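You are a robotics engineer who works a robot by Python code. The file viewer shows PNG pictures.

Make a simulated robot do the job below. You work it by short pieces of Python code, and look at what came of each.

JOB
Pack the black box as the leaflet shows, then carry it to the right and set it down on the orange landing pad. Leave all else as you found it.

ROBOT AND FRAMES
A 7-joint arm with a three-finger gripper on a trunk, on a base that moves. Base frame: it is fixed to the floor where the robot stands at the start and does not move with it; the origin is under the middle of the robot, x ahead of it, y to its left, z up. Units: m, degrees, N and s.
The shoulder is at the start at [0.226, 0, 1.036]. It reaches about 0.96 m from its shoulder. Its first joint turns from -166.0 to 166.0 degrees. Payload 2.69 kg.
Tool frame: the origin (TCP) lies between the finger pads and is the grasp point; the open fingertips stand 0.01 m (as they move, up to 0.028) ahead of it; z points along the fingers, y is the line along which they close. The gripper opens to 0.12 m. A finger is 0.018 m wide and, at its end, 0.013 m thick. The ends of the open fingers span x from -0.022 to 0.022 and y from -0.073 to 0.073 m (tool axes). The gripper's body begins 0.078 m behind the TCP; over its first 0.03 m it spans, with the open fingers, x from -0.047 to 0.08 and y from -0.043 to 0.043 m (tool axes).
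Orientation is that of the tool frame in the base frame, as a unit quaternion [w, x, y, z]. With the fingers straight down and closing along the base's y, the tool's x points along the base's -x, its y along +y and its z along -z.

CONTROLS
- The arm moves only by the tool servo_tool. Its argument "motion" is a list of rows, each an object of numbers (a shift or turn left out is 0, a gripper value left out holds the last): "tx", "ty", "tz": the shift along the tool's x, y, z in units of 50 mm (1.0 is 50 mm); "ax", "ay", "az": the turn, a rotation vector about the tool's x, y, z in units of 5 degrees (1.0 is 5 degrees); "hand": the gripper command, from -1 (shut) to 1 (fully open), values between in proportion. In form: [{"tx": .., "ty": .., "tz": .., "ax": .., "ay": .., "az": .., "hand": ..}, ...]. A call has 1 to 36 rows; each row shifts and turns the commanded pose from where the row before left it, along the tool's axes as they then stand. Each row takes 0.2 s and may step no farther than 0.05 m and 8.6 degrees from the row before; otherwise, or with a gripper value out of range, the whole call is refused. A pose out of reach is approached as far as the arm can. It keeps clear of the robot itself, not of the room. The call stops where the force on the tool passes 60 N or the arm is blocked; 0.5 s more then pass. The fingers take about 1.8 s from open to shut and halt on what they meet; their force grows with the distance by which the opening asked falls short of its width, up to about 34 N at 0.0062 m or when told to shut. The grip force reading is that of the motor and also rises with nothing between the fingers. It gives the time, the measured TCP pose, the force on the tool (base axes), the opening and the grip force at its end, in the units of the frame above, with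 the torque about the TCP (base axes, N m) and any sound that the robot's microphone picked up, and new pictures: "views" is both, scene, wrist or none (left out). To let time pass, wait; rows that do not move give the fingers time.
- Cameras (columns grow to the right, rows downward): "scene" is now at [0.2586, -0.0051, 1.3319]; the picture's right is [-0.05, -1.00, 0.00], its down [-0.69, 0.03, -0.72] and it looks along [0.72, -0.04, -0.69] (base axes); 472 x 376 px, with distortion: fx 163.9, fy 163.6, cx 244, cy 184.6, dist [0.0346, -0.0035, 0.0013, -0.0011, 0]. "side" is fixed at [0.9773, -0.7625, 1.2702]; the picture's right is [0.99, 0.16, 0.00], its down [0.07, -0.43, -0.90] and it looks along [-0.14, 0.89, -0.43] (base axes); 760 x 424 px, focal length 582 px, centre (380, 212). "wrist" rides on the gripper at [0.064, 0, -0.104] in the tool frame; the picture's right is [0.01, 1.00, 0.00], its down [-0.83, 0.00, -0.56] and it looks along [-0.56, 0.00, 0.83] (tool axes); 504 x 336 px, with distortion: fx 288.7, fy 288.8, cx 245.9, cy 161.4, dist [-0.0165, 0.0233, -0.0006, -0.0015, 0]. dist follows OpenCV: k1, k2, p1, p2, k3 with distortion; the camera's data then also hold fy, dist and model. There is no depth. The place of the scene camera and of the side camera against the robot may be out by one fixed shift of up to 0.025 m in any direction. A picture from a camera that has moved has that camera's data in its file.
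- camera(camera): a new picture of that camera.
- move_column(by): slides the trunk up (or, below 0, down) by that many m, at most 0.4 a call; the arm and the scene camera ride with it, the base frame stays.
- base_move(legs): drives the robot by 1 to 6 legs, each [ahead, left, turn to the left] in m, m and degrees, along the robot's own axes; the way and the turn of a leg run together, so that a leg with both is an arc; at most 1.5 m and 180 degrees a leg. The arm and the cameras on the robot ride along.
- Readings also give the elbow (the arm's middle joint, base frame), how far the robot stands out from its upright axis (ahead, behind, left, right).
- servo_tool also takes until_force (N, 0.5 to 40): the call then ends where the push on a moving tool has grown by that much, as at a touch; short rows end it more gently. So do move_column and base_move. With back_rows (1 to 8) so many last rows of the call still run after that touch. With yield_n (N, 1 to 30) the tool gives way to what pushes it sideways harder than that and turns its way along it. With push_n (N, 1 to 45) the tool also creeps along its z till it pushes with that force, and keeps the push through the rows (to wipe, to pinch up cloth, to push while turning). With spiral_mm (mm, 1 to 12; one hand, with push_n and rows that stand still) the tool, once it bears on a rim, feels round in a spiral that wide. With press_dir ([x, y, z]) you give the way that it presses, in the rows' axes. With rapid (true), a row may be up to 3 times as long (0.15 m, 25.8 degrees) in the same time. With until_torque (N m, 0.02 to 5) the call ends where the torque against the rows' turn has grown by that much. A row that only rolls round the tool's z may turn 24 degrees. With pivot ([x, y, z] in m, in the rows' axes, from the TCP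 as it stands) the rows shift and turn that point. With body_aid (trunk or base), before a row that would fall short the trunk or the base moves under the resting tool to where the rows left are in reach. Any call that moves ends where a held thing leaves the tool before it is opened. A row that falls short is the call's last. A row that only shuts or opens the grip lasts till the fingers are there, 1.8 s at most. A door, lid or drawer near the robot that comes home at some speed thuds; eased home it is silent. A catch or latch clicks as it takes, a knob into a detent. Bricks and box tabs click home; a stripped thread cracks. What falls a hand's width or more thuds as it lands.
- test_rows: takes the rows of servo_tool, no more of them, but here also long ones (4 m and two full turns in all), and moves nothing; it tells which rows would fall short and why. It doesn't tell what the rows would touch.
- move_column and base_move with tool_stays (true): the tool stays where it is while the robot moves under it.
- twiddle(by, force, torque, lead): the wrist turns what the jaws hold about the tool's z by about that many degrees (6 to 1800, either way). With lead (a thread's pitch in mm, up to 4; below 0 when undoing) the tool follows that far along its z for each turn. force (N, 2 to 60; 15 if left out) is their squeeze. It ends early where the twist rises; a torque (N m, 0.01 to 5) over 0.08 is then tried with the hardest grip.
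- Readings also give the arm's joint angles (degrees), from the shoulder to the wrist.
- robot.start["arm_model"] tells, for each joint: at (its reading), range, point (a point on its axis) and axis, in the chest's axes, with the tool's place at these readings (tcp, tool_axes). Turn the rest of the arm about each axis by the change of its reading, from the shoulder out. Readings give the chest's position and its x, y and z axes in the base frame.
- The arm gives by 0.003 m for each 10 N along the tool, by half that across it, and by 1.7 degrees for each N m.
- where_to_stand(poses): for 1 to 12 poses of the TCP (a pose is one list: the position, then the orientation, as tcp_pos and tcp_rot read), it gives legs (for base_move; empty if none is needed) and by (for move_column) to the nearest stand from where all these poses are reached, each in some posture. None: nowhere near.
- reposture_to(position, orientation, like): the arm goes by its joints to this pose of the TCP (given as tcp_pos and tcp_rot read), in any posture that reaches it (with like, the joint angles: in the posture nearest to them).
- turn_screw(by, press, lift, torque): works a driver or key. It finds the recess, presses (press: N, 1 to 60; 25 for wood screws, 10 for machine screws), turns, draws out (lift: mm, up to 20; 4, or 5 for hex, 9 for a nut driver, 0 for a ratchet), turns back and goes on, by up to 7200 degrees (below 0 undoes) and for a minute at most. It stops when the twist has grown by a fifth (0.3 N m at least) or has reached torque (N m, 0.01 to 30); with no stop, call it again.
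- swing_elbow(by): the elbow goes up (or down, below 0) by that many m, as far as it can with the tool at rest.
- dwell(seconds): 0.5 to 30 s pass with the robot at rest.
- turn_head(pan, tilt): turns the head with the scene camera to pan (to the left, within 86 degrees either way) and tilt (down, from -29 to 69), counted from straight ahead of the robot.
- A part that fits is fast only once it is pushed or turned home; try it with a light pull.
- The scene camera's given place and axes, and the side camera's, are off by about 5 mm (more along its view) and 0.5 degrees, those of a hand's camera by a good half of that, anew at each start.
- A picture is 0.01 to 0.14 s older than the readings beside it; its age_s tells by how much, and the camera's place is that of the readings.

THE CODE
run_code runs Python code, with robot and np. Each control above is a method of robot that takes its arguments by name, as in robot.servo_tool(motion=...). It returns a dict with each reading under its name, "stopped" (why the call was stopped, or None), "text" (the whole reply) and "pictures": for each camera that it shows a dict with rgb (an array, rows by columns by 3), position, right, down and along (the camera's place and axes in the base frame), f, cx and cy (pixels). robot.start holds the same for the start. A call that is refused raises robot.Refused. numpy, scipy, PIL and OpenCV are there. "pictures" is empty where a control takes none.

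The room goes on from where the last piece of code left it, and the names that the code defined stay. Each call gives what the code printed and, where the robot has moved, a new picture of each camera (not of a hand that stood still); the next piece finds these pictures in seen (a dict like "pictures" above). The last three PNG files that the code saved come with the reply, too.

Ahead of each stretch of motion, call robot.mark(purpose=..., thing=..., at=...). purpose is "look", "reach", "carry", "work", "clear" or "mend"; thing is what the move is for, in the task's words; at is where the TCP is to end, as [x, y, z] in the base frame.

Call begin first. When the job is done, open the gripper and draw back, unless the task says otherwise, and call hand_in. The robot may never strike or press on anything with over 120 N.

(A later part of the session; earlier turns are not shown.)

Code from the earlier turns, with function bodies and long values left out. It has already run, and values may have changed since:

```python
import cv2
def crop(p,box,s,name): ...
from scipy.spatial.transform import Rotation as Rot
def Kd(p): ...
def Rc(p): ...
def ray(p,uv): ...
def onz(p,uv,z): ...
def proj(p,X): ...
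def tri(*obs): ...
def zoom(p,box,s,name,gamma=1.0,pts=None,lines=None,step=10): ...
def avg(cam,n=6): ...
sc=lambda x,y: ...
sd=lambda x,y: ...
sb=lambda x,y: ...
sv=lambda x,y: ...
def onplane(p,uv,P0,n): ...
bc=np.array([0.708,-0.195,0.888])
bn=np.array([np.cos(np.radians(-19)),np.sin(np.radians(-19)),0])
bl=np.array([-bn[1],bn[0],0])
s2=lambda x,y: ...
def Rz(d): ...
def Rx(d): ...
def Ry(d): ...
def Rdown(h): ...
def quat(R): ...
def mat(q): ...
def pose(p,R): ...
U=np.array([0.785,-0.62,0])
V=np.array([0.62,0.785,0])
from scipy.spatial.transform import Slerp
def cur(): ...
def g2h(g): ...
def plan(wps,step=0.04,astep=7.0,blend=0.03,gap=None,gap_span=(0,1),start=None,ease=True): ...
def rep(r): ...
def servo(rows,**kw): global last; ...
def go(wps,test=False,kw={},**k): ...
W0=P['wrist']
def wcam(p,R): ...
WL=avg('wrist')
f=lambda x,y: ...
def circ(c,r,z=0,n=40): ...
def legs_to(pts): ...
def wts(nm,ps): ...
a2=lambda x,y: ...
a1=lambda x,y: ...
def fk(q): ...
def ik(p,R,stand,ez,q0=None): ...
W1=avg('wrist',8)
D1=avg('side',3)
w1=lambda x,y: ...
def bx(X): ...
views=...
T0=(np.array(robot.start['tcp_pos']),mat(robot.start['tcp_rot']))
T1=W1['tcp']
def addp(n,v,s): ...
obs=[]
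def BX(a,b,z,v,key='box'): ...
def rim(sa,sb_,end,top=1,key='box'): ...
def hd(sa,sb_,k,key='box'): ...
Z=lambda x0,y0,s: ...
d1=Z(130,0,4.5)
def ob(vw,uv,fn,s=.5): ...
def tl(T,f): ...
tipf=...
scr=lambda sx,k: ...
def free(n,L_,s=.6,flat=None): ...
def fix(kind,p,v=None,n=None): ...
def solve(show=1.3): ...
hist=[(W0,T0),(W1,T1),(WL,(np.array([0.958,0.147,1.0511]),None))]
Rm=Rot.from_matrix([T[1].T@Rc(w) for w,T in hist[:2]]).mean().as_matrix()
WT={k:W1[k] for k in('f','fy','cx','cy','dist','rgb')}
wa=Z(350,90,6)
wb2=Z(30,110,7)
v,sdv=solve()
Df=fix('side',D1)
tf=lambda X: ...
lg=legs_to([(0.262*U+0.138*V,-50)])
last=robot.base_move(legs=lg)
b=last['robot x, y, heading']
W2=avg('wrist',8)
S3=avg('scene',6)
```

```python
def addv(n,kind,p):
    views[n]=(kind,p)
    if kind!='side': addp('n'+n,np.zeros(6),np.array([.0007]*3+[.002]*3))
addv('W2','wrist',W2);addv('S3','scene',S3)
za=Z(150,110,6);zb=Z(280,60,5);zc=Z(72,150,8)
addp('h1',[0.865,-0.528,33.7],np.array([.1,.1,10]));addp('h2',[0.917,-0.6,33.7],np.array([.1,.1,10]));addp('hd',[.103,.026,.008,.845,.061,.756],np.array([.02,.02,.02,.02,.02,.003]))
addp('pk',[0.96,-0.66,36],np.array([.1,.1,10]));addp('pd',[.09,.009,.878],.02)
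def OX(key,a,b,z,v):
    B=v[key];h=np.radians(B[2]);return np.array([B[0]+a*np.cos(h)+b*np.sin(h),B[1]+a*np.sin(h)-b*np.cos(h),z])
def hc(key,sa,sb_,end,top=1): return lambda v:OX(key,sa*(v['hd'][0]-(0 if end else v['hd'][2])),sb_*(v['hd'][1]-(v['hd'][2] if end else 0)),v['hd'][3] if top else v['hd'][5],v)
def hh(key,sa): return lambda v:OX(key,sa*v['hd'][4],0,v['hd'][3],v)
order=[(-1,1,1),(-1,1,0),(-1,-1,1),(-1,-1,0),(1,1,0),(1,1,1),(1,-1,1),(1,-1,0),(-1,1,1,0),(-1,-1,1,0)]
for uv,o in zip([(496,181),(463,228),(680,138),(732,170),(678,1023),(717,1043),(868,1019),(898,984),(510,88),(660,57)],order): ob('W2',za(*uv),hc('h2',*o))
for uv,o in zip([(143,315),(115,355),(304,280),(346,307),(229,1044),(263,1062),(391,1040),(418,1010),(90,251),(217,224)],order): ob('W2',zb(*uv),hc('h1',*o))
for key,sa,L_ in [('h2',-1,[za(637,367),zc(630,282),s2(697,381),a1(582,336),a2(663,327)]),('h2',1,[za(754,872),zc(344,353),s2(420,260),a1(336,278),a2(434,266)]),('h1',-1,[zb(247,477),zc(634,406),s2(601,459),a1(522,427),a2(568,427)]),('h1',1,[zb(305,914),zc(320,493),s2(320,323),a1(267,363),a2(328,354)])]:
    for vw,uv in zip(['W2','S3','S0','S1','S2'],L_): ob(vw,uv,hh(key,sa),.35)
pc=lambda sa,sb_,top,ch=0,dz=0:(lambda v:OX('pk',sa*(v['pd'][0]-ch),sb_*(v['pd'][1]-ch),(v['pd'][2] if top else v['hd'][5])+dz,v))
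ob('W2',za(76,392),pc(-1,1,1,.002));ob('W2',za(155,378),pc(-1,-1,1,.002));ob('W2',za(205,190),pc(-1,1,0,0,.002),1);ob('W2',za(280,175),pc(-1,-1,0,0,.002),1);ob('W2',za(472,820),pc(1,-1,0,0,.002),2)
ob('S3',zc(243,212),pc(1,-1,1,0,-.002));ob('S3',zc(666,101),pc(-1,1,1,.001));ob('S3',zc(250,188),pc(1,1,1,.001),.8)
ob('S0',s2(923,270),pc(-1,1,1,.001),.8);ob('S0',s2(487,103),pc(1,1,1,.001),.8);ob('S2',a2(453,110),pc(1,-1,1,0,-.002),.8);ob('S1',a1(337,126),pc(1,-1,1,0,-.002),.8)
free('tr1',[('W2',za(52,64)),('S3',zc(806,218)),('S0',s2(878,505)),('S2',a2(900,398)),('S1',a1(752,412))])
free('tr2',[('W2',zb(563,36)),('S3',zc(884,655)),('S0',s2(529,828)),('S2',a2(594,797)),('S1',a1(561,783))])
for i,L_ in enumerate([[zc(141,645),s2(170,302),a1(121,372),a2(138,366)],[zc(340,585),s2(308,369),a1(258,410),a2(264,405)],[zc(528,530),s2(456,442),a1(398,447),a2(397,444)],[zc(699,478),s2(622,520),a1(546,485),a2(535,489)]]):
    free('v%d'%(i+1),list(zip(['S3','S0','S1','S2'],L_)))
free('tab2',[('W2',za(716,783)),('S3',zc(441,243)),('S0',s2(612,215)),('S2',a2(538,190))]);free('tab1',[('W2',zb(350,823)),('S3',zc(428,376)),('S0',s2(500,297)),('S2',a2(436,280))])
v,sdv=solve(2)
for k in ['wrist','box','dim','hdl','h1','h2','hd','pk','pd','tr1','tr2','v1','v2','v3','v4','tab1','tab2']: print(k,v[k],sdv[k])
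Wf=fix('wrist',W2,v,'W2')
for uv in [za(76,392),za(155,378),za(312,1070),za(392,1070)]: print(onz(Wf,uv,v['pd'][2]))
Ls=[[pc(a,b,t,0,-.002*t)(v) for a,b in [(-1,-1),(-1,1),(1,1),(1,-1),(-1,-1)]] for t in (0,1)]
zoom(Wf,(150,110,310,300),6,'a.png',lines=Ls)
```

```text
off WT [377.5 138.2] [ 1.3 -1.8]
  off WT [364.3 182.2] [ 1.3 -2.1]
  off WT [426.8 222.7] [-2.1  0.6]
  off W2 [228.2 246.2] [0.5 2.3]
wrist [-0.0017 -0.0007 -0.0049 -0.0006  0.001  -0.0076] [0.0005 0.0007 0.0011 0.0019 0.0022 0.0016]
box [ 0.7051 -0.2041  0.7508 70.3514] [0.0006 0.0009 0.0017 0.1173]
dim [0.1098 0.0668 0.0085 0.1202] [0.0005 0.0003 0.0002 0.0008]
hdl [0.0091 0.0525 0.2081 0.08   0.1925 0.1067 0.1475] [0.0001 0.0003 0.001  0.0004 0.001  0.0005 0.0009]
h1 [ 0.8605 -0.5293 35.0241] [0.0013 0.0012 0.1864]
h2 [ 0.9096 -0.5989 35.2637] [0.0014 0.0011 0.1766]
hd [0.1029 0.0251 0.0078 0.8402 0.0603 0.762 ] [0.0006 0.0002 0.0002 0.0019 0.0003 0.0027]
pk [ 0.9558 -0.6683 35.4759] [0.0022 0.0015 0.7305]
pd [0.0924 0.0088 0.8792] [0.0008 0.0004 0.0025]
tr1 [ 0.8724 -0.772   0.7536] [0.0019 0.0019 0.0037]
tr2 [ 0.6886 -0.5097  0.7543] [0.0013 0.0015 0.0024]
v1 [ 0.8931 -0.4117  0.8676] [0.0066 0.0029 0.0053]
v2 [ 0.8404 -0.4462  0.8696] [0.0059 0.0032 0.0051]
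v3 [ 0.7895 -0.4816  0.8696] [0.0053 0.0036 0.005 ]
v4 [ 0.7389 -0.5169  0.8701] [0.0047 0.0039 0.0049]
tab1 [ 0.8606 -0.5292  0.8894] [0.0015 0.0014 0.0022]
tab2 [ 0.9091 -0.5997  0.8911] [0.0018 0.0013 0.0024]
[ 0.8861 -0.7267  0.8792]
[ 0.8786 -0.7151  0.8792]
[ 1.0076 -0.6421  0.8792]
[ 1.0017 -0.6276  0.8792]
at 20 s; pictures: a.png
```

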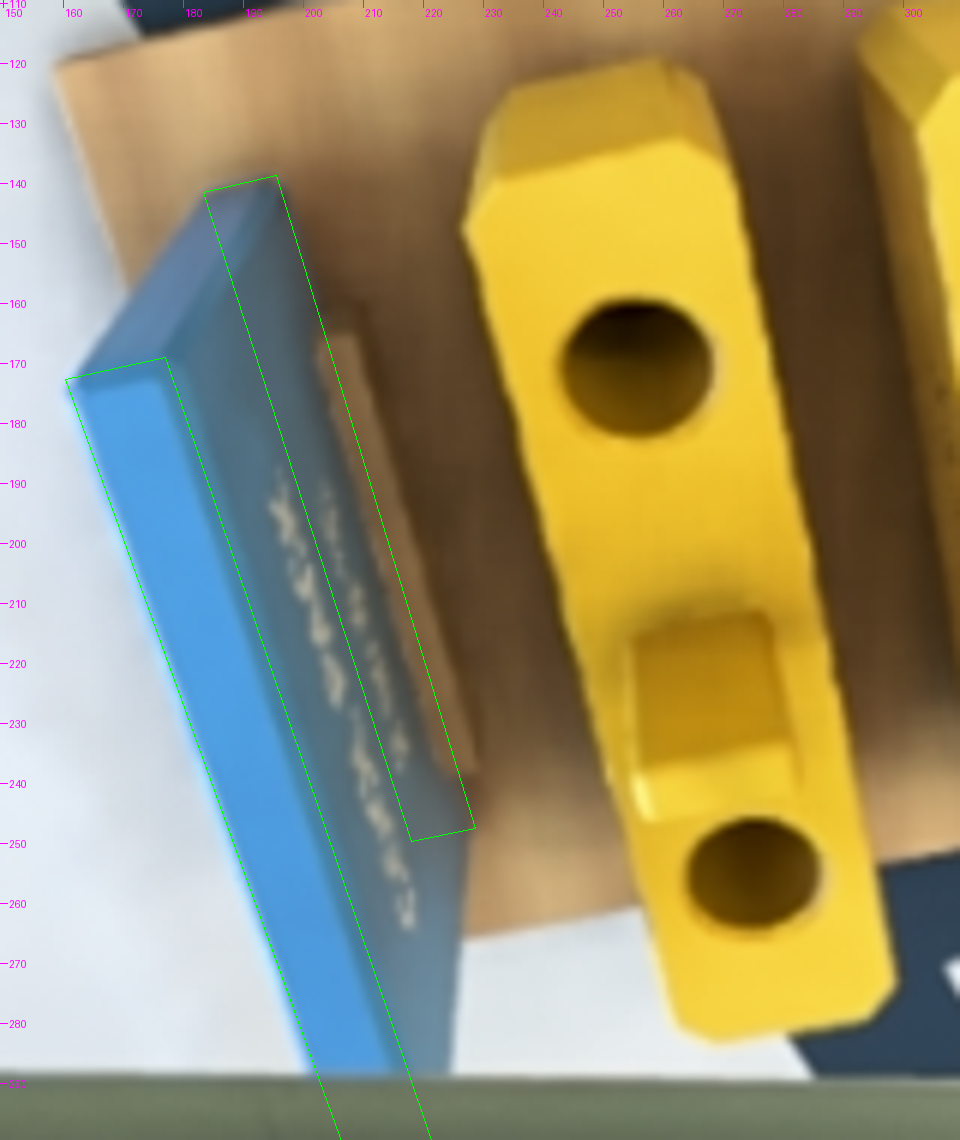

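```python
hp=35.2;tl_=np.array([np.cos(np.radians(hp)),np.sin(np.radians(hp)),0]);tn=np.array([tl_[1],-tl_[0],0]);Zv=np.array([0,0,1.])
pg=np.array([0.9555,-0.6675,0.877]);Rg=Rdown(hp)
go([(pg+0.085*Zv-0.01*tn,Rg),(pg+0.05*Zv,Rg),(pg,Rg),(pg+0.035*Zv,Rg),(pg+0.11*Zv-0.028*tn,Rg),(pg+0.16*Zv-0.045*tn,Rg)],test=True)
robot.mark(purpose='reach',thing='gel pack',at=[float(x) for x in pg])
go([(pg+0.085*Zv-0.01*tn,Rg),(pg+0.05*Zv,Rg)],gap=0.055)
W3=avg('wrist',6);W3['tcp']=cur()
Wf=fix('wrist',W3)
zoom(Wf,(130,0,370,300),4,'a.png',lines=[[pc(a,b,1,.002)(v) for a,b in [(-1,-1),(-1,1),(1,1),(1,-1),(-1,-1)]]])
def octa(l,w,c): return [(l,w-c),(l-c,w),(-l+c,w),(-l,w-c),(-l,-w+c),(-l+c,-w),(l-c,-w),(l,-w+c),(l,w-c)]
zoom(fix('wrist',W1,v,'W1'),(205,5,385,265),4.5,'b.png',gamma=.4,lines=[[BX(a,b,z,v) for a,b in octa(.107,.064,.007)] for z in (.004,.12)])
```

```text
13 every row is in reach
t 21.9 stop None | p [ 0.9554 -0.6684  0.9271] z [-0.0019 -0.0006 -1.    ] head 35.0 | F [0.1, -0.5, -0.7] T [0.03, -0.02, -0.01] gap 0.055 gf 0.0 | q [-27.2, 103.4, 97.5, 36.7, -104.1, -96.3, -93.7] elbow [0.7396, -0.3826, 1.1152]
    joints allow a turn about the tool's z of [260.0, -80.0]
    stops so far 1
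at 22 s; pictures: scene, wrist, side, a.png, b.png
```

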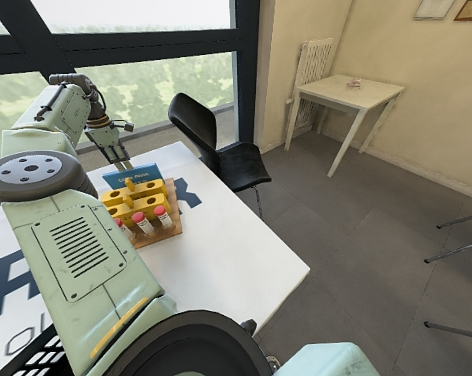

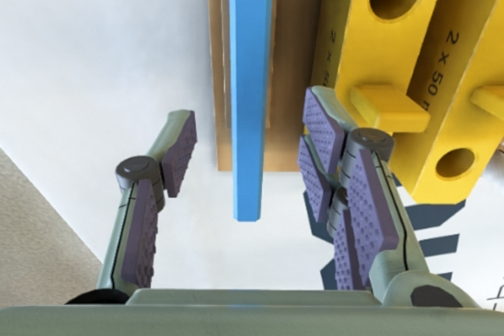

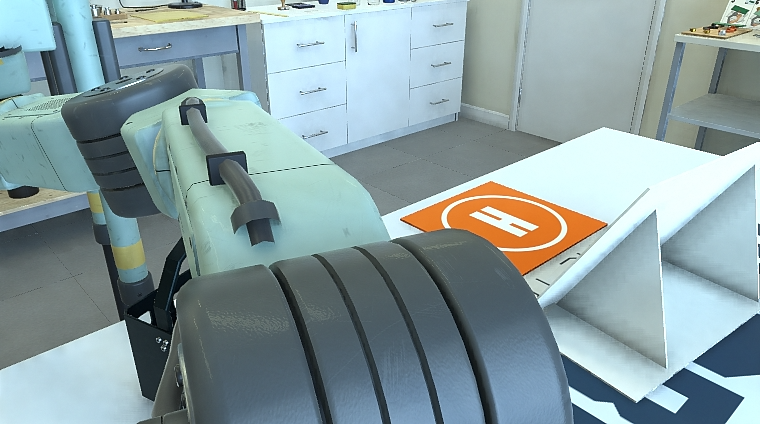

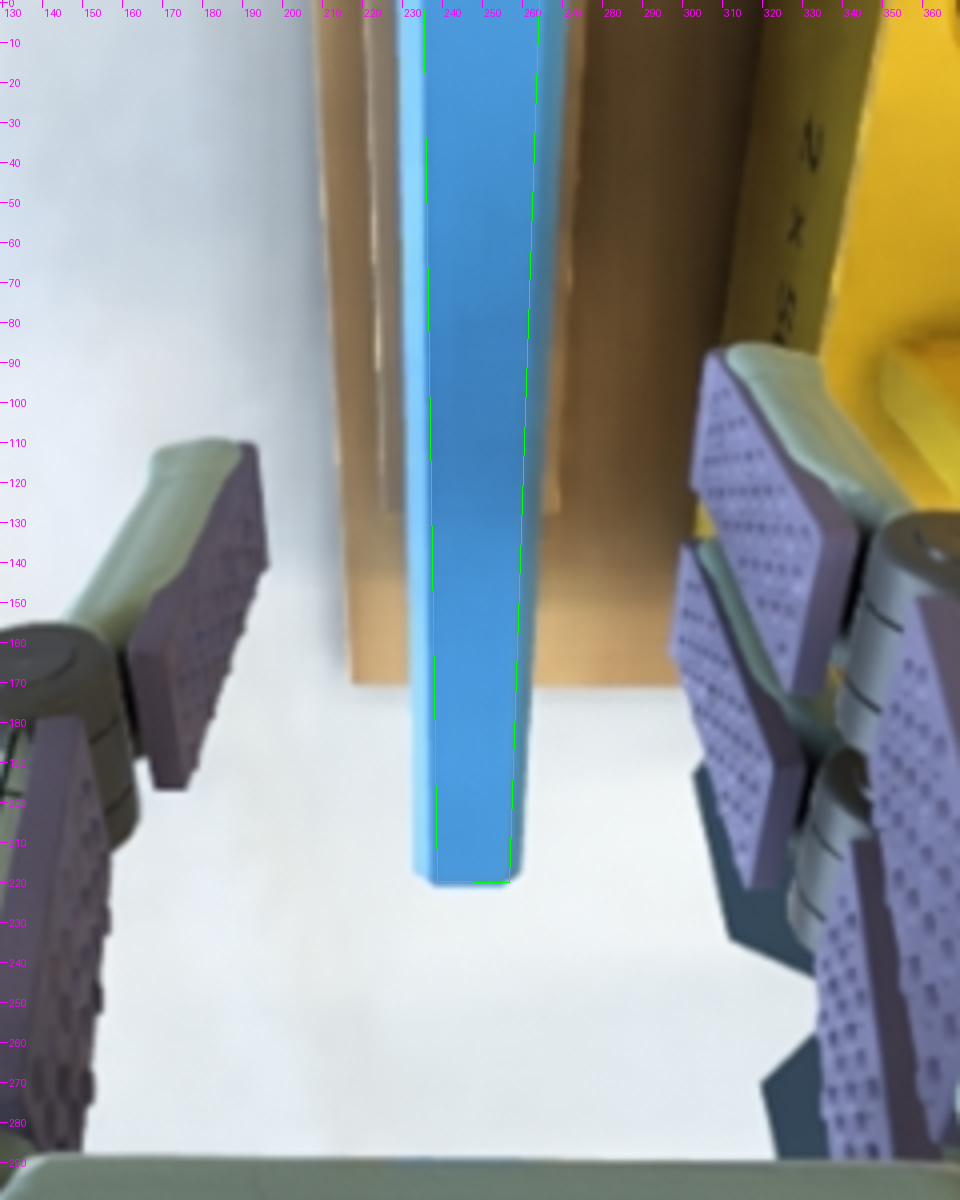

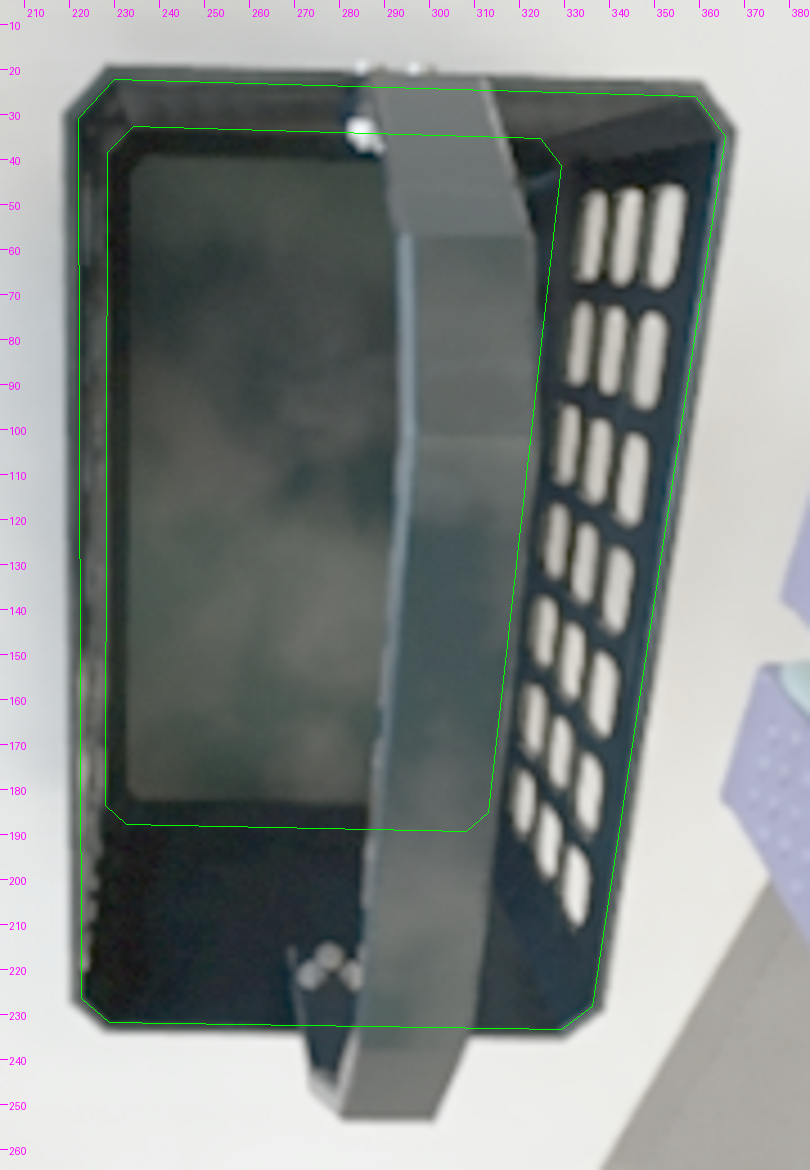

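```python
addv('W3','wrist',W3);z3=Z(130,0,4)
def blob(p,uv,r,fn):
    u0,v0=int(uv[0]-r),int(uv[1]-r);u0=max(u0,0);v0=max(v0,0)
    im=cv2.resize(p['rgb'][v0:int(uv[1]+r),u0:int(uv[0]+r)].astype(np.float32),None,fx=4,fy=4,interpolation=cv2.INTER_CUBIC)
    m=fn(im).astype(np.uint8);cs,_=cv2.findContours(m,cv2.RETR_EXTERNAL,cv2.CHAIN_APPROX_NONE)
    c=max(cs,key=lambda c:cv2.pointPolygonTest(c,(float((uv[0]-u0)*4),float((uv[1]-v0)*4)),True))
    return (c[:,0]+.5)/4-.5+[u0,v0]
c=blob(W3,(455,163),26,lambda im:im[...,0]<195);e=cv2.fitEllipse(c.astype(np.float32));print(e)
ob('W3',e[0],hh('h2',1),.5);ob('W3',z3(433,886),pc(1,1,1,.002),.7);ob('W3',z3(506,886),pc(1,-1,1,.002),.7)
v,sdv=solve(2)
for k in ['wrist','box','dim','h2','hd','pk','pd']: print(k,v[k],sdv[k])
Wf=fix('wrist',W3,v,'W3')
for uv in [(398,5),(567,5),(424,5),(541,5),(413,865),(521,865)]:
    X=onz(Wf,z3(*uv),v['pd'][2]-.003)-cur()[0];print(X@tl_,X@tn)
print('hole r',np.ptp([onz(Wf,u,v['hd'][3]) for u in c],axis=0))
WTf=fix('wrist',WT,v,'WT')
for uv,y in [((257,443),-.0275),((270,565),-.0275),((706,350),.0275),((669,655),.0275)]: print('tip',onplane(WTf,z3(*uv),[0,y,0],[0,1,0]))
for uv,x in [((257,443),.0087),((270,565),-.0087),((706,350),.0214),((669,655),-.0214)]: print('tip',onplane(WTf,z3(*uv),[x,0,0],[1,0,0]))
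```

```text
((454.6896667480469, 162.3255157470703), (25.74028968811035, 41.67958068847656), 62.480018615722656)
  off S0 [388.4 154. ] [-3.7  2.3]
  off S2 [222.2 123.7] [ 2.4 -0.2]
  off WT [377.5 138.2] [ 1.3 -1.5]
  off WT [364.3 182.2] [ 1.3 -1.9]
  off WT [125.2 157.8] [-1.1 -1.6]
  off WT [426.8 222.7] [-2.2  0.9]
  off W2 [322.9 104.3] [-2.  -0.4]
  off W2 [162.2 174.8] [ 0.4 -2.2]
  off W2 [183.7 141.2] [-3.6  3.8]
  off W2 [196.2 138.7] [-3.4  6.3]
  off W2 [228.2 246.2] [-27.5  13.2]
  off S3 [101.9 176. ] [ 0.9 -2.4]
  off S3 [154.8 162.1] [-0.   3.2]
  off S3 [102.8 173. ] [ 1.6 -2.5]
  off W3 [256. 221.] [1.2 3.1]
wrist [-0.0016 -0.0015 -0.0035  0.001  -0.0005 -0.01  ] [0.0005 0.0009 0.0013 0.0021 0.0023 0.0016]
box [ 0.705  -0.2047  0.7489 70.3843] [0.0006 0.001  0.0021 0.1177]
dim [0.1099 0.0669 0.0085 0.1202] [0.0005 0.0004 0.0002 0.0008]
h2 [ 0.8926 -0.5883 35.7085] [0.004  0.0041 0.1967]
hd [0.0981 0.024  0.0073 0.8532 0.0579 0.7705] [0.001  0.0003 0.0002 0.0032 0.0006 0.0044]
pk [ 0.9617 -0.6722 22.8515] [0.005  0.0048 1.0693]
pd [0.0939 0.0086 0.8685] [0.0017 0.0003 0.0037]
-0.03565568304731613 0.03508097619955006
-0.03577312545805065 0.017153440558385514
-0.0356736404926203 0.03231897580105288
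-0.03575497187108537 0.01990766560452405
0.08969327977426587 0.03622188963108121
0.08933854608089387 0.018284587416722006
hole r [0.0225 0.0222 0.    ]
tip [ 0.0089 -0.0275  0.0283]
tip [-0.0092 -0.0275  0.0294]
tip [0.0207 0.0275 0.0309]
tip [-0.0227  0.0275  0.0293]
tip [ 0.0087 -0.0276  0.0287]
tip [-0.0087 -0.0273  0.0286]
tip [0.0214 0.027  0.0288]
tip [-0.0214  0.0271  0.0273]
at 22 s; pictures: none, as the robot has not moved
```

```python
o=obs[-3];obs[-3]=(o[0],o[1],hh('h1',1),o[3])
v,sdv=solve(2)
for k in ['wrist','box','dim','h1','h2','hd','pk','pd','tab1','tab2']: print(k,v[k],sdv[k])
Wf=fix('wrist',W3,v,'W3')
for uv in [(398,5),(567,5),(424,5),(541,5),(413,865),(521,865)]:
    X=onz(Wf,z3(*uv),v['pd'][2]-.003)-cur()[0];print(X@tl_,X@tn)
print('hole r',np.ptp([onz(Wf,u,v['hd'][3]) for u in c],axis=0))
WTf=fix('wrist',WT,v,'WT')
for uv,x in [((257,443),.0087),((270,565),-.0087),((706,350),.0214),((669,655),-.0214)]: print('tip',onplane(WTf,z3(*uv),[x,0,0],[1,0,0]))
```

```text
off WT [377.5 138.2] [ 1.3 -1.8]
  off WT [364.3 182.2] [ 1.3 -2.1]
  off WT [426.8 222.7] [-2.1  0.6]
  off W2 [228.2 246.2] [-0.   2.7]
wrist [-0.0017 -0.0007 -0.0048 -0.0006  0.0009 -0.0076] [0.0005 0.0007 0.0011 0.0019 0.0022 0.0015]
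box [ 0.7051 -0.2041  0.7508 70.3517] [0.0006 0.0009 0.0017 0.1165]
dim [0.1098 0.0668 0.0085 0.1202] [0.0005 0.0003 0.0002 0.0008]
h1 [ 0.8604 -0.5294 35.043 ] [0.0009 0.0011 0.1766]
h2 [ 0.9094 -0.5989 35.276 ] [0.001  0.001  0.1715]
hd [0.1028 0.0251 0.0078 0.8407 0.0602 0.7625] [0.0004 0.0002 0.0002 0.0016 0.0003 0.0024]
pk [ 0.9561 -0.6684 35.1808] [0.0013 0.0009 0.2846]
pd [0.0926 0.0088 0.8796] [0.0006 0.0003 0.0019]
tab1 [ 0.8605 -0.5292  0.8898] [0.0012 0.0014 0.002 ]
tab2 [ 0.9089 -0.5997  0.8916] [0.0015 0.0012 0.0022]
-0.05343127958004426 0.010466075339173164
-0.053631214332079485 -0.009883213961137196
-0.053461880009254836 0.007335838343478517
-0.05360032450686121 -0.006752067267182558
0.08880931365629434 0.011139024216958948
0.08860122607727838 -0.00923042537495491
hole r [0.0292 0.0292 0.    ]
tip [ 0.0087 -0.0275  0.0272]
tip [-0.0087 -0.0273  0.0271]
tip [0.0214 0.0271 0.0271]
tip [-0.0214  0.0271  0.0256]
at 22 s; pictures: none, as the robot has not moved
```

```python
pg=np.array([0.9558,-0.6688,0.880]);Rg=Rdown(35.0)
go([(pg,Rg)],step=0.025)
servo([{'hand':g2h(0.0155)},{},{}])
Tg=cur()
robot.mark(purpose='carry',thing='gel pack',at=[0.705,-0.204,0.876])
go([(pg+0.035*Zv,Rg,0.02),(pg+0.11*Zv-0.026*tn,Rg),(pg+0.16*Zv-0.045*tn,Rg)])
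```

```text
t 23.2 stop None | p [ 0.9571 -0.669   0.8806] z [-0.0013 -0.0025 -1.    ] head 35.0 | F [0.4, 0.8, -0.7] T [0.01, -0.03, 0.01] gap 0.055 gf 0.1 | q [-29.1, 99.6, 97.2, 40.9, -101.8, -92.5, -95.6] elbow [0.7534, -0.373, 1.0929]
    joints allow a turn about the tool's z of [260.0, -80.0]
    stops so far 1
t 24.8 stop None | p [ 0.9572 -0.6689  0.8805] z [-0.0013 -0.0025 -1.    ] head 35.0 | F [-0.2, 0.3, -0.6] T [-0.02, -0.02, -0.02] gap 0.0214 gf 29.8 | q [-29.2, 99.6, 97.2, 40.9, -101.8, -92.5, -95.6] elbow [0.7534, -0.373, 1.0929]
    mean force [-0.05, 0.1, 0.02]
    joints allow a turn about the tool's z of [260.0, -80.0]
    stops so far 1
t 26.8 stop None | p [ 0.9291 -0.6343  1.0395] z [ 0.0057  0.0018 -1.    ] head 35.0 | F [-0.8, 0.0, -5.2] T [-0.01, 0.0, -0.03] gap 0.0214 gf 29.6 | q [-33.7, 113.6, 93.8, 45.5, -109.5, -103.6, -97.5] elbow [0.7364, -0.3412, 1.179]
    joints allow a turn about the tool's z of [270.0, -80.0]
    stops so far 1
at 27 s; pictures: scene, wrist, side
```

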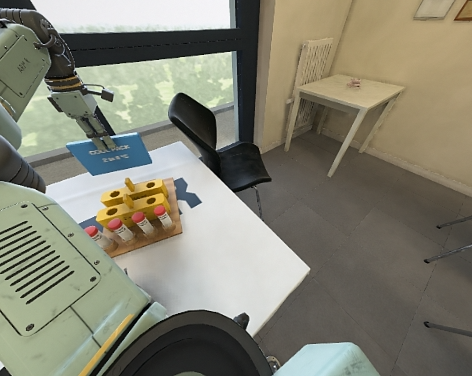

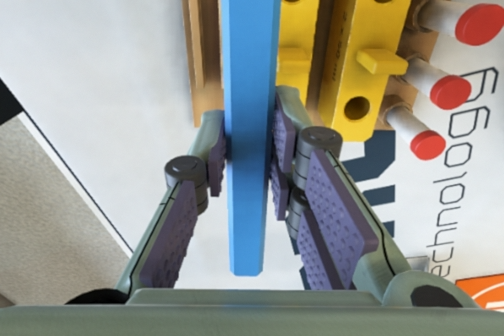

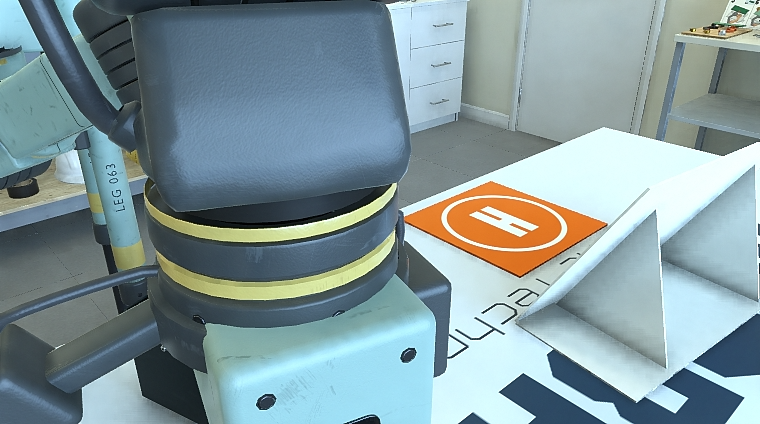

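```python
W4=avg('wrist',6);W4['tcp']=cur();S4=avg('scene',6);T4=cur()
def edges_row(p,row,u0,u1,fn):
    s=fn(p['rgb'][row-2:row+3,u0:u1].mean(0));g=np.gradient(s);out=[]
    for sg in (1,-1):
        i=np.argmax(sg*g);w=np.clip(sg*g[i-2:i+3],0,None);out.append(u0+i+(w*np.arange(-2,3)).sum()/w.sum())
    return np.array(out)
bl_=lambda c:c[...,2]-c[...,0]
for W in (W3,W4):
    for r in (5,30,60):
        e=edges_row(W,r,212,290,bl_);print(r,e,e[1]-e[0])
zoom(S4,(55,100,165,185),10,'a.png')
zoom(W4,(200,190,300,300),8,'b.png')
zoom(W4,(270,0,504,175),5,'c.png')
```

```text
5 [228.7716 271.1862] 42.414580419209926
30 [229.1003 269.9685] 40.8681998015297
60 [229.9051 268.2245] 38.319373559440635
5 [220.7813 280.3095] 59.5281339009353
30 [221.3305 278.9583] 57.62784401524871
60 [222.4737 276.8027] 54.329045994551564
at 27 s; pictures: a.png, b.png, c.png
```

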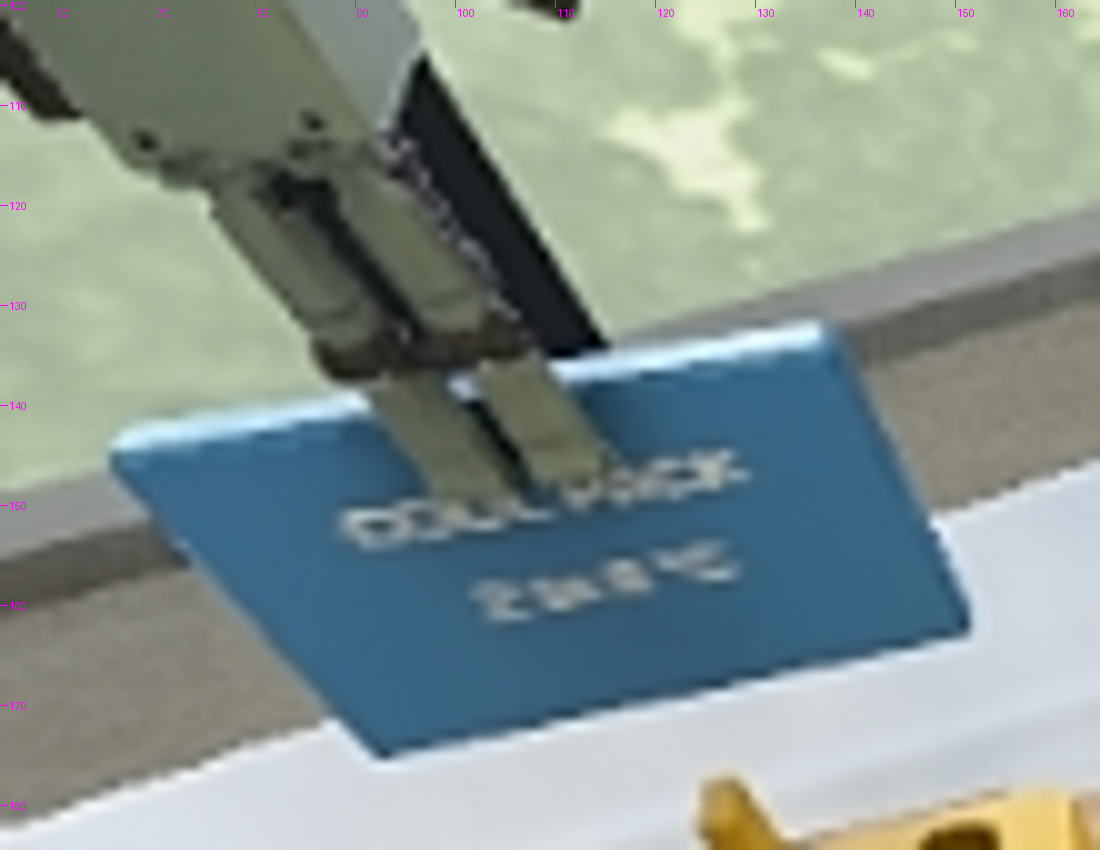

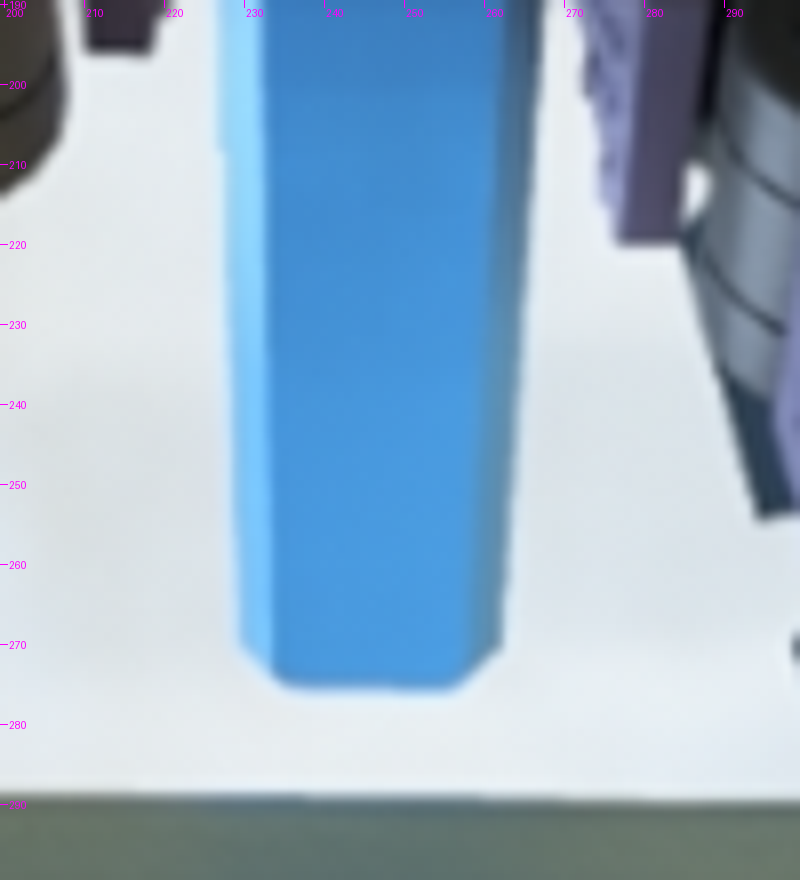

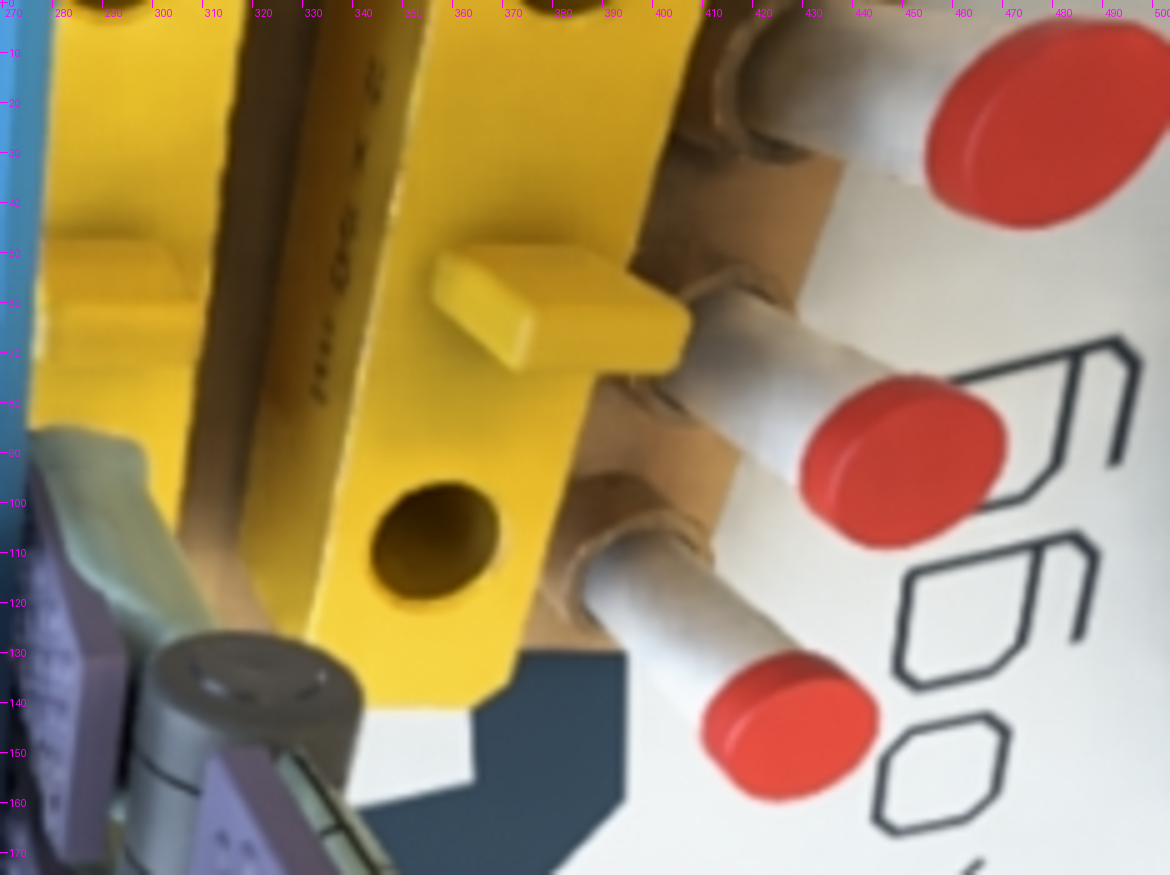

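```python
z4=Z(200,190,8);z4s=Z(55,100,10);z4c=Z(270,0,5)
print('pad tops',onplane(WTf,z4(153,55),[-.0087,0,0],[1,0,0]),onplane(WTf,z4(617,243),[-.0214,0,0],[1,0,0]))
for uv,z in [((220.8,5),.006),((280.3,5),.006),(z4(240,645),.006),(z4(503,648),.006),(z4(370,690),.003)]: print(onz(WTf,uv,z))
Sf=fix('scene',S4)
for uv in [(106,455),(843,345),(973,632),(381,760)]:
    print('scene',T4[1].T@(onplane(Sf,z4s(*uv),T4[0]+T4[1][:,1]*.009,T4[1][:,1])-T4[0]))
def setbox(B):
    global bc,bl,bn,bh
    bh=B[3];bc=np.array([B[0],B[1],B[2]]);bl=np.array([np.cos(np.radians(bh)),np.sin(np.radians(bh)),0]);bn=np.array([bl[1],-bl[0],0])
setbox(v['box'])
B3=lambda a,b,z:bc+a*bl+b*bn+z*Zv
bx=lambda X:np.array([(X-bc)@bl,(X-bc)@bn,(X-bc)[2]])
Rt=lambda phi:Rot.from_rotvec(bl*np.radians(phi)).as_matrix()@Rdown(bh)
LB=0.121
def ins(s,phi=16,a=0,b0=0):
    f=np.radians(phi);bot=np.array([b0+.007-.007*np.cos(f),.004+.007*np.sin(f)]);q=bot+(LB+s)*np.array([np.sin(f),np.cos(f)])
    return B3(a,*q),Rt(phi)
def upr(th,phi,g,dd=.025,a=0,b0=0,zf=.004):
    t=np.radians(th);f=np.radians(phi)
    tip=np.array([b0+.007,zf])+.003*np.array([np.cos(t),-np.sin(t)])+(.118-dd)*np.array([np.sin(t),np.cos(t)])
    q=tip-g/2*np.array([np.cos(f),-np.sin(f)])+.0277*np.array([np.sin(f),np.cos(f)])
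    return B3(a,*q),Rt(phi)
print(bx(ins(0)[0]),bx(upr(16,16,.02)[0]),bx(upr(0,37,.036)[0]))
pre=ins(0.15)
go([pre,ins(0),upr(0,37,.036)],test=True)
```

```text
pad tops [-0.0087 -0.0121 -0.018 ] [-0.0214  0.0122 -0.0181]
[ 0.0573 -0.0106  0.006 ]
[0.0576 0.01   0.006 ]
[-0.0898 -0.0105  0.006 ]
[-0.0898  0.0102  0.006 ]
[-0.0911 -0.0003  0.003 ]
scene [-0.0932  0.009   0.0027]
scene [0.0957 0.009  0.0041]
scene [0.091  0.009  0.1215]
scene [-0.0943  0.009   0.123 ]
[0.     0.0336 0.1222] [-0.      0.0335  0.122 ] [-0.      0.0123  0.13  ]
20 every row is in reach
at 27 s; pictures: scene, wrist, side
```

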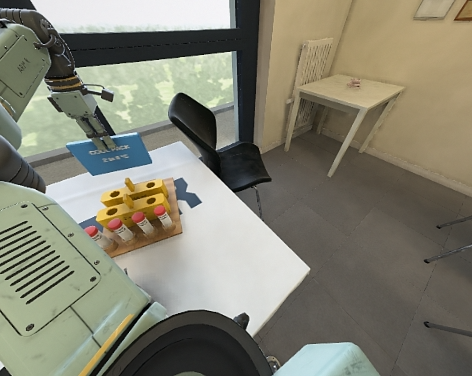

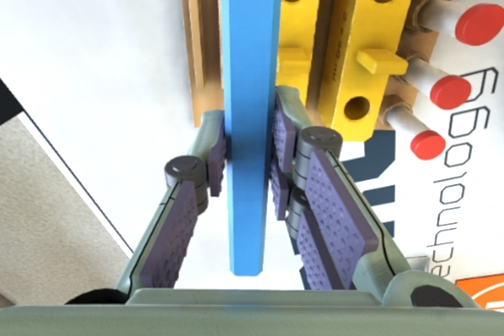

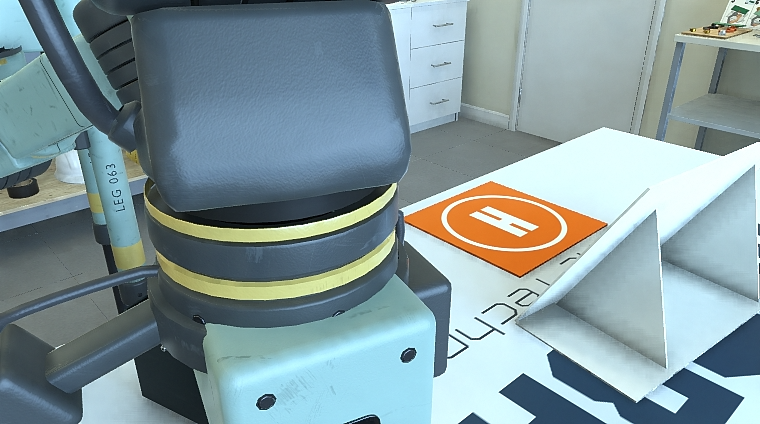

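```python
pre=ins(0.135)
mid=0.35*cur()[0]+0.65*pre[0];mid[2]=1.045
Rmid=Slerp([0,1],Rot.from_matrix([cur()[1],pre[1]]))(0.7).as_matrix()
go([(mid,Rmid),ins(0.165),pre],blend=0.06)
print(bx(cur()[0]),bx(pre[0]))
W5=avg('wrist',6);W5['tcp']=cur();D5=avg('side',4)
def boxlines(v):
    L=[[BX(a,b,v['dim'][3],v) for a,b in octa(*v['dim'][:3])]]
    for s in (1,-1): L.append([hd(-1,s,k)(v) for k in (2,1,0)]+[hd(1,s,k)(v) for k in (0,1,2)])
    return L
def packlines(T,y=-.01): return [[T[0]+T[1]@np.array([x,y,z]) for x,z in [(-.0898,.006),(.0898,.006),(.0898,.119),(-.0898,.119),(-.0898,.006)]]]
zoom(fix('wrist',W5),(100,0,450,300),3.4,'a.png',gamma=.6,lines=boxlines(v),step=20)
zoom(fix('side',D5),(110,100,400,400),3.6,'b.png',gamma=.6,lines=boxlines(v)+packlines(cur()),step=20)
```

```text
t 30.1 stop None | p [ 0.7696 -0.2263  1.0026] z [-0.2589  0.0983 -0.9609] head 70.6 | F [0.6, 0.5, -4.3] T [-0.03, -0.04, 0.01] gap 0.0214 gf 29.4 | q [-107.3, 109.5, 71.5, 115.0, -126.7, -109.2, -134.9] elbow [0.6346, 0.0502, 1.1663]
    joints allow a turn about the tool's z of [310.0, 0.0]
    stops so far 1
[0.0008 0.0682 0.2518] [0.     0.0708 0.252 ]
at 30 s; pictures: scene, wrist, side, a.png, b.png
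```

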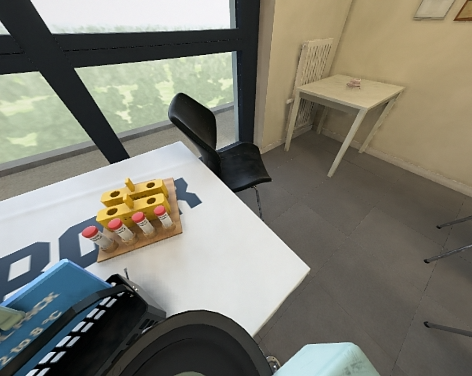

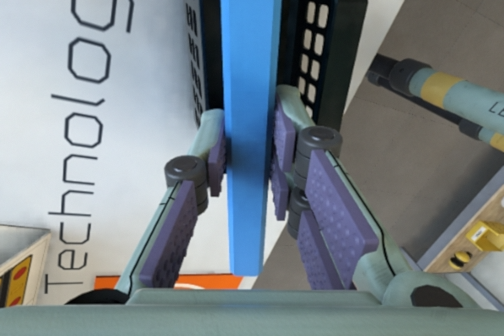

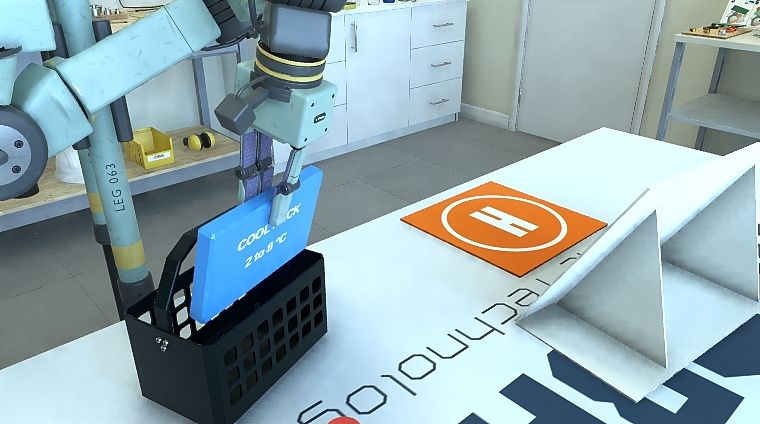

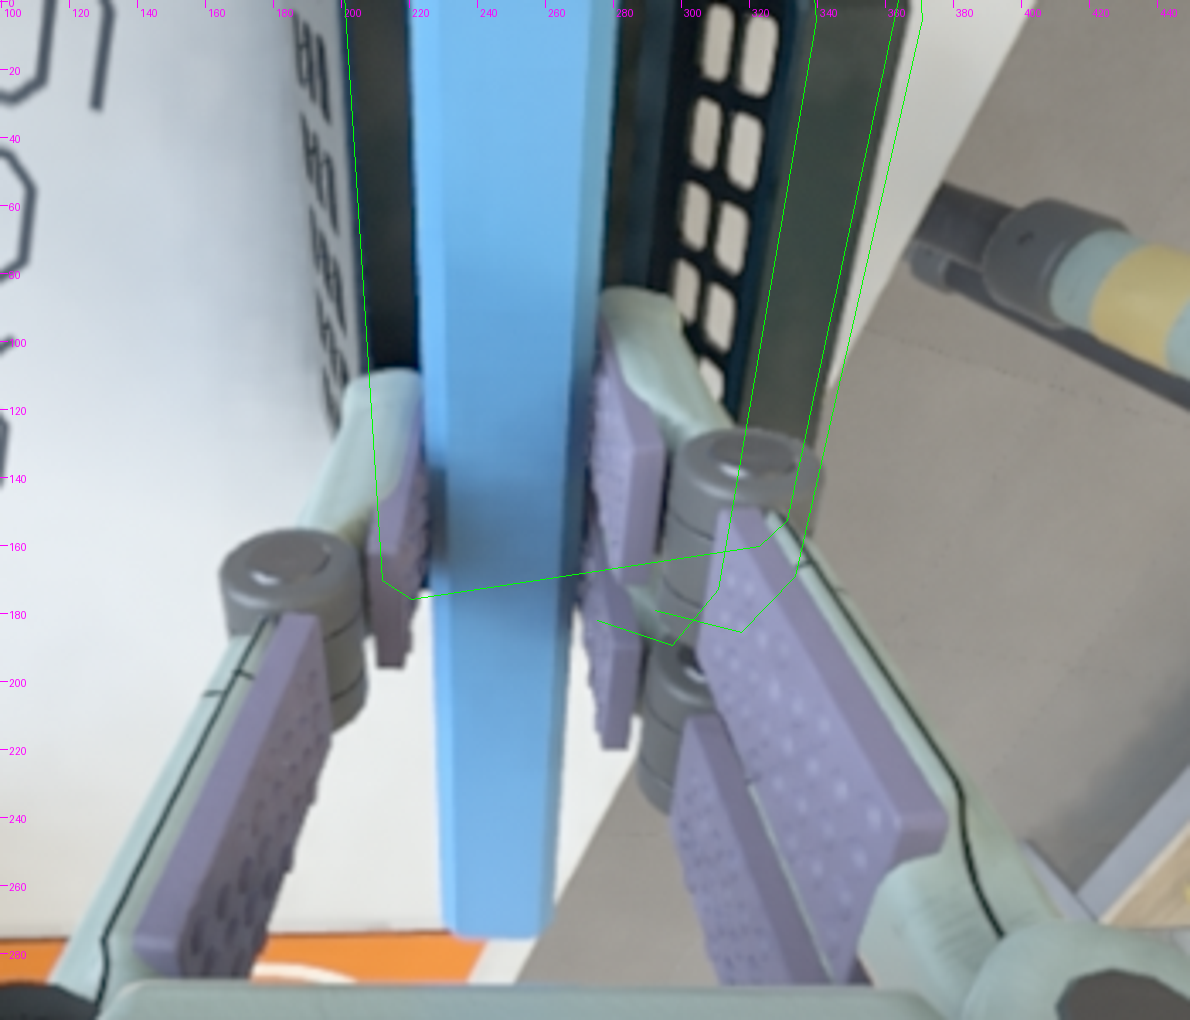

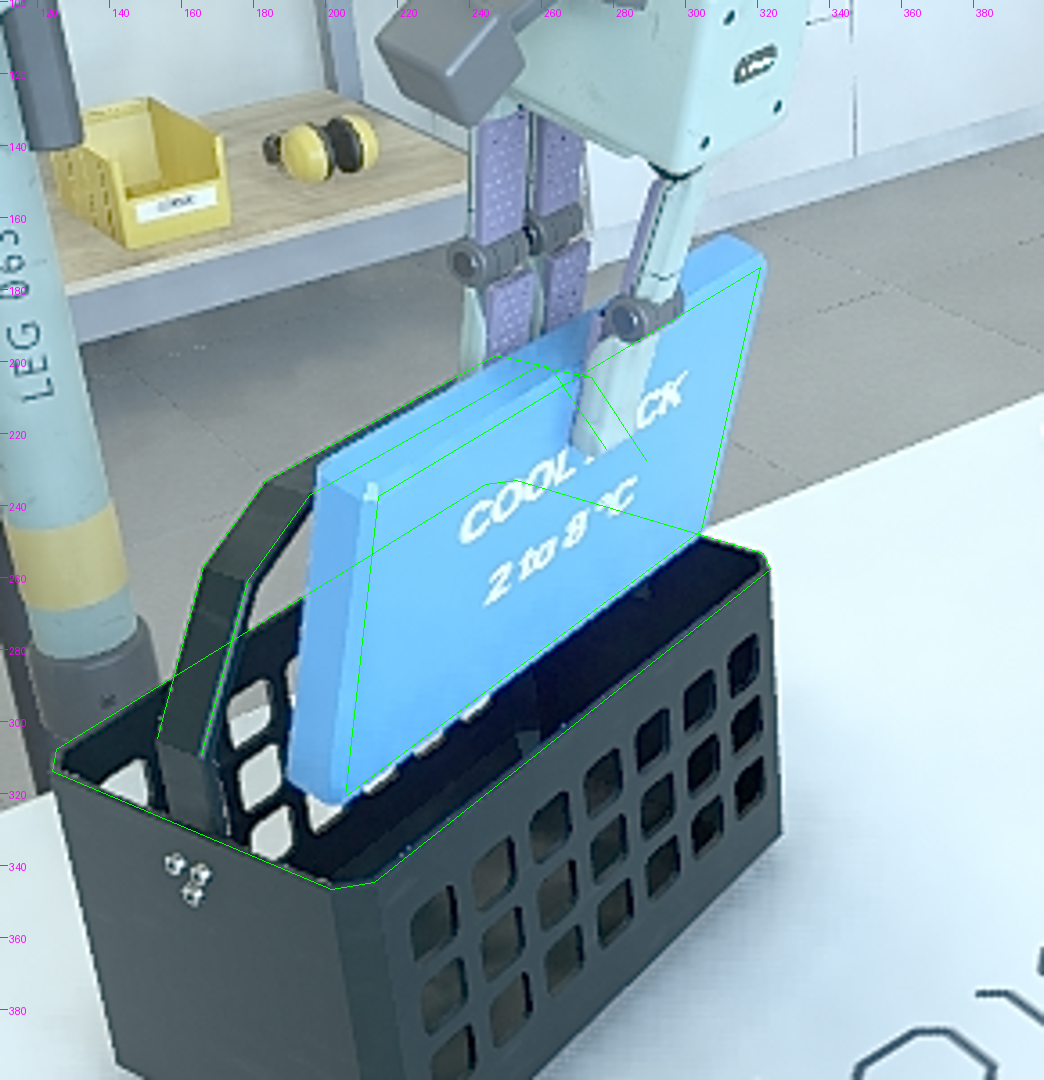

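```python
robot.mark(purpose='look',thing='black box',at=last['tcp_pos'])
last=robot.turn_head(pan=35,tilt=52);rep(last);print(bx(cur()[0]))
S5=avg('scene',6);W5b=avg('wrist',4);D5b=avg('side',4)
print(np.abs(W5b['rgb']-W5['rgb']).mean(),np.abs(D5b['rgb']-D5['rgb']).mean(),bx(W5['position']),bx(W5b['position']))
zoom(fix('scene',S5),(130,80,330,260),5.5,'a.png',gamma=.6,lines=boxlines(v)+packlines(cur(),.01),step=20)
zoom(D5,(180,90,340,330),5,'b.png',step=20)
```

```text
t 31.8 stop None | p [ 0.7696 -0.2263  1.0026] z [-0.2628  0.0908 -0.9606] head 70.4 | F [-0.5, 0.7, -4.5] T [-0.04, -0.05, 0.03] gap 0.0214 gf 29.6 | q [-107.2, 109.4, 71.6, 114.7, -127.0, -109.4, -134.8] elbow [0.6346, 0.0502, 1.1663]
    stops so far 1
[0.0008 0.0682 0.2518]
5.783419974857226 1.4197391695630586 [-0.0646  0.0975  0.3511] [-0.063   0.0975  0.351 ]
at 32 s; pictures: scene, wrist, side, a.png, b.png
```

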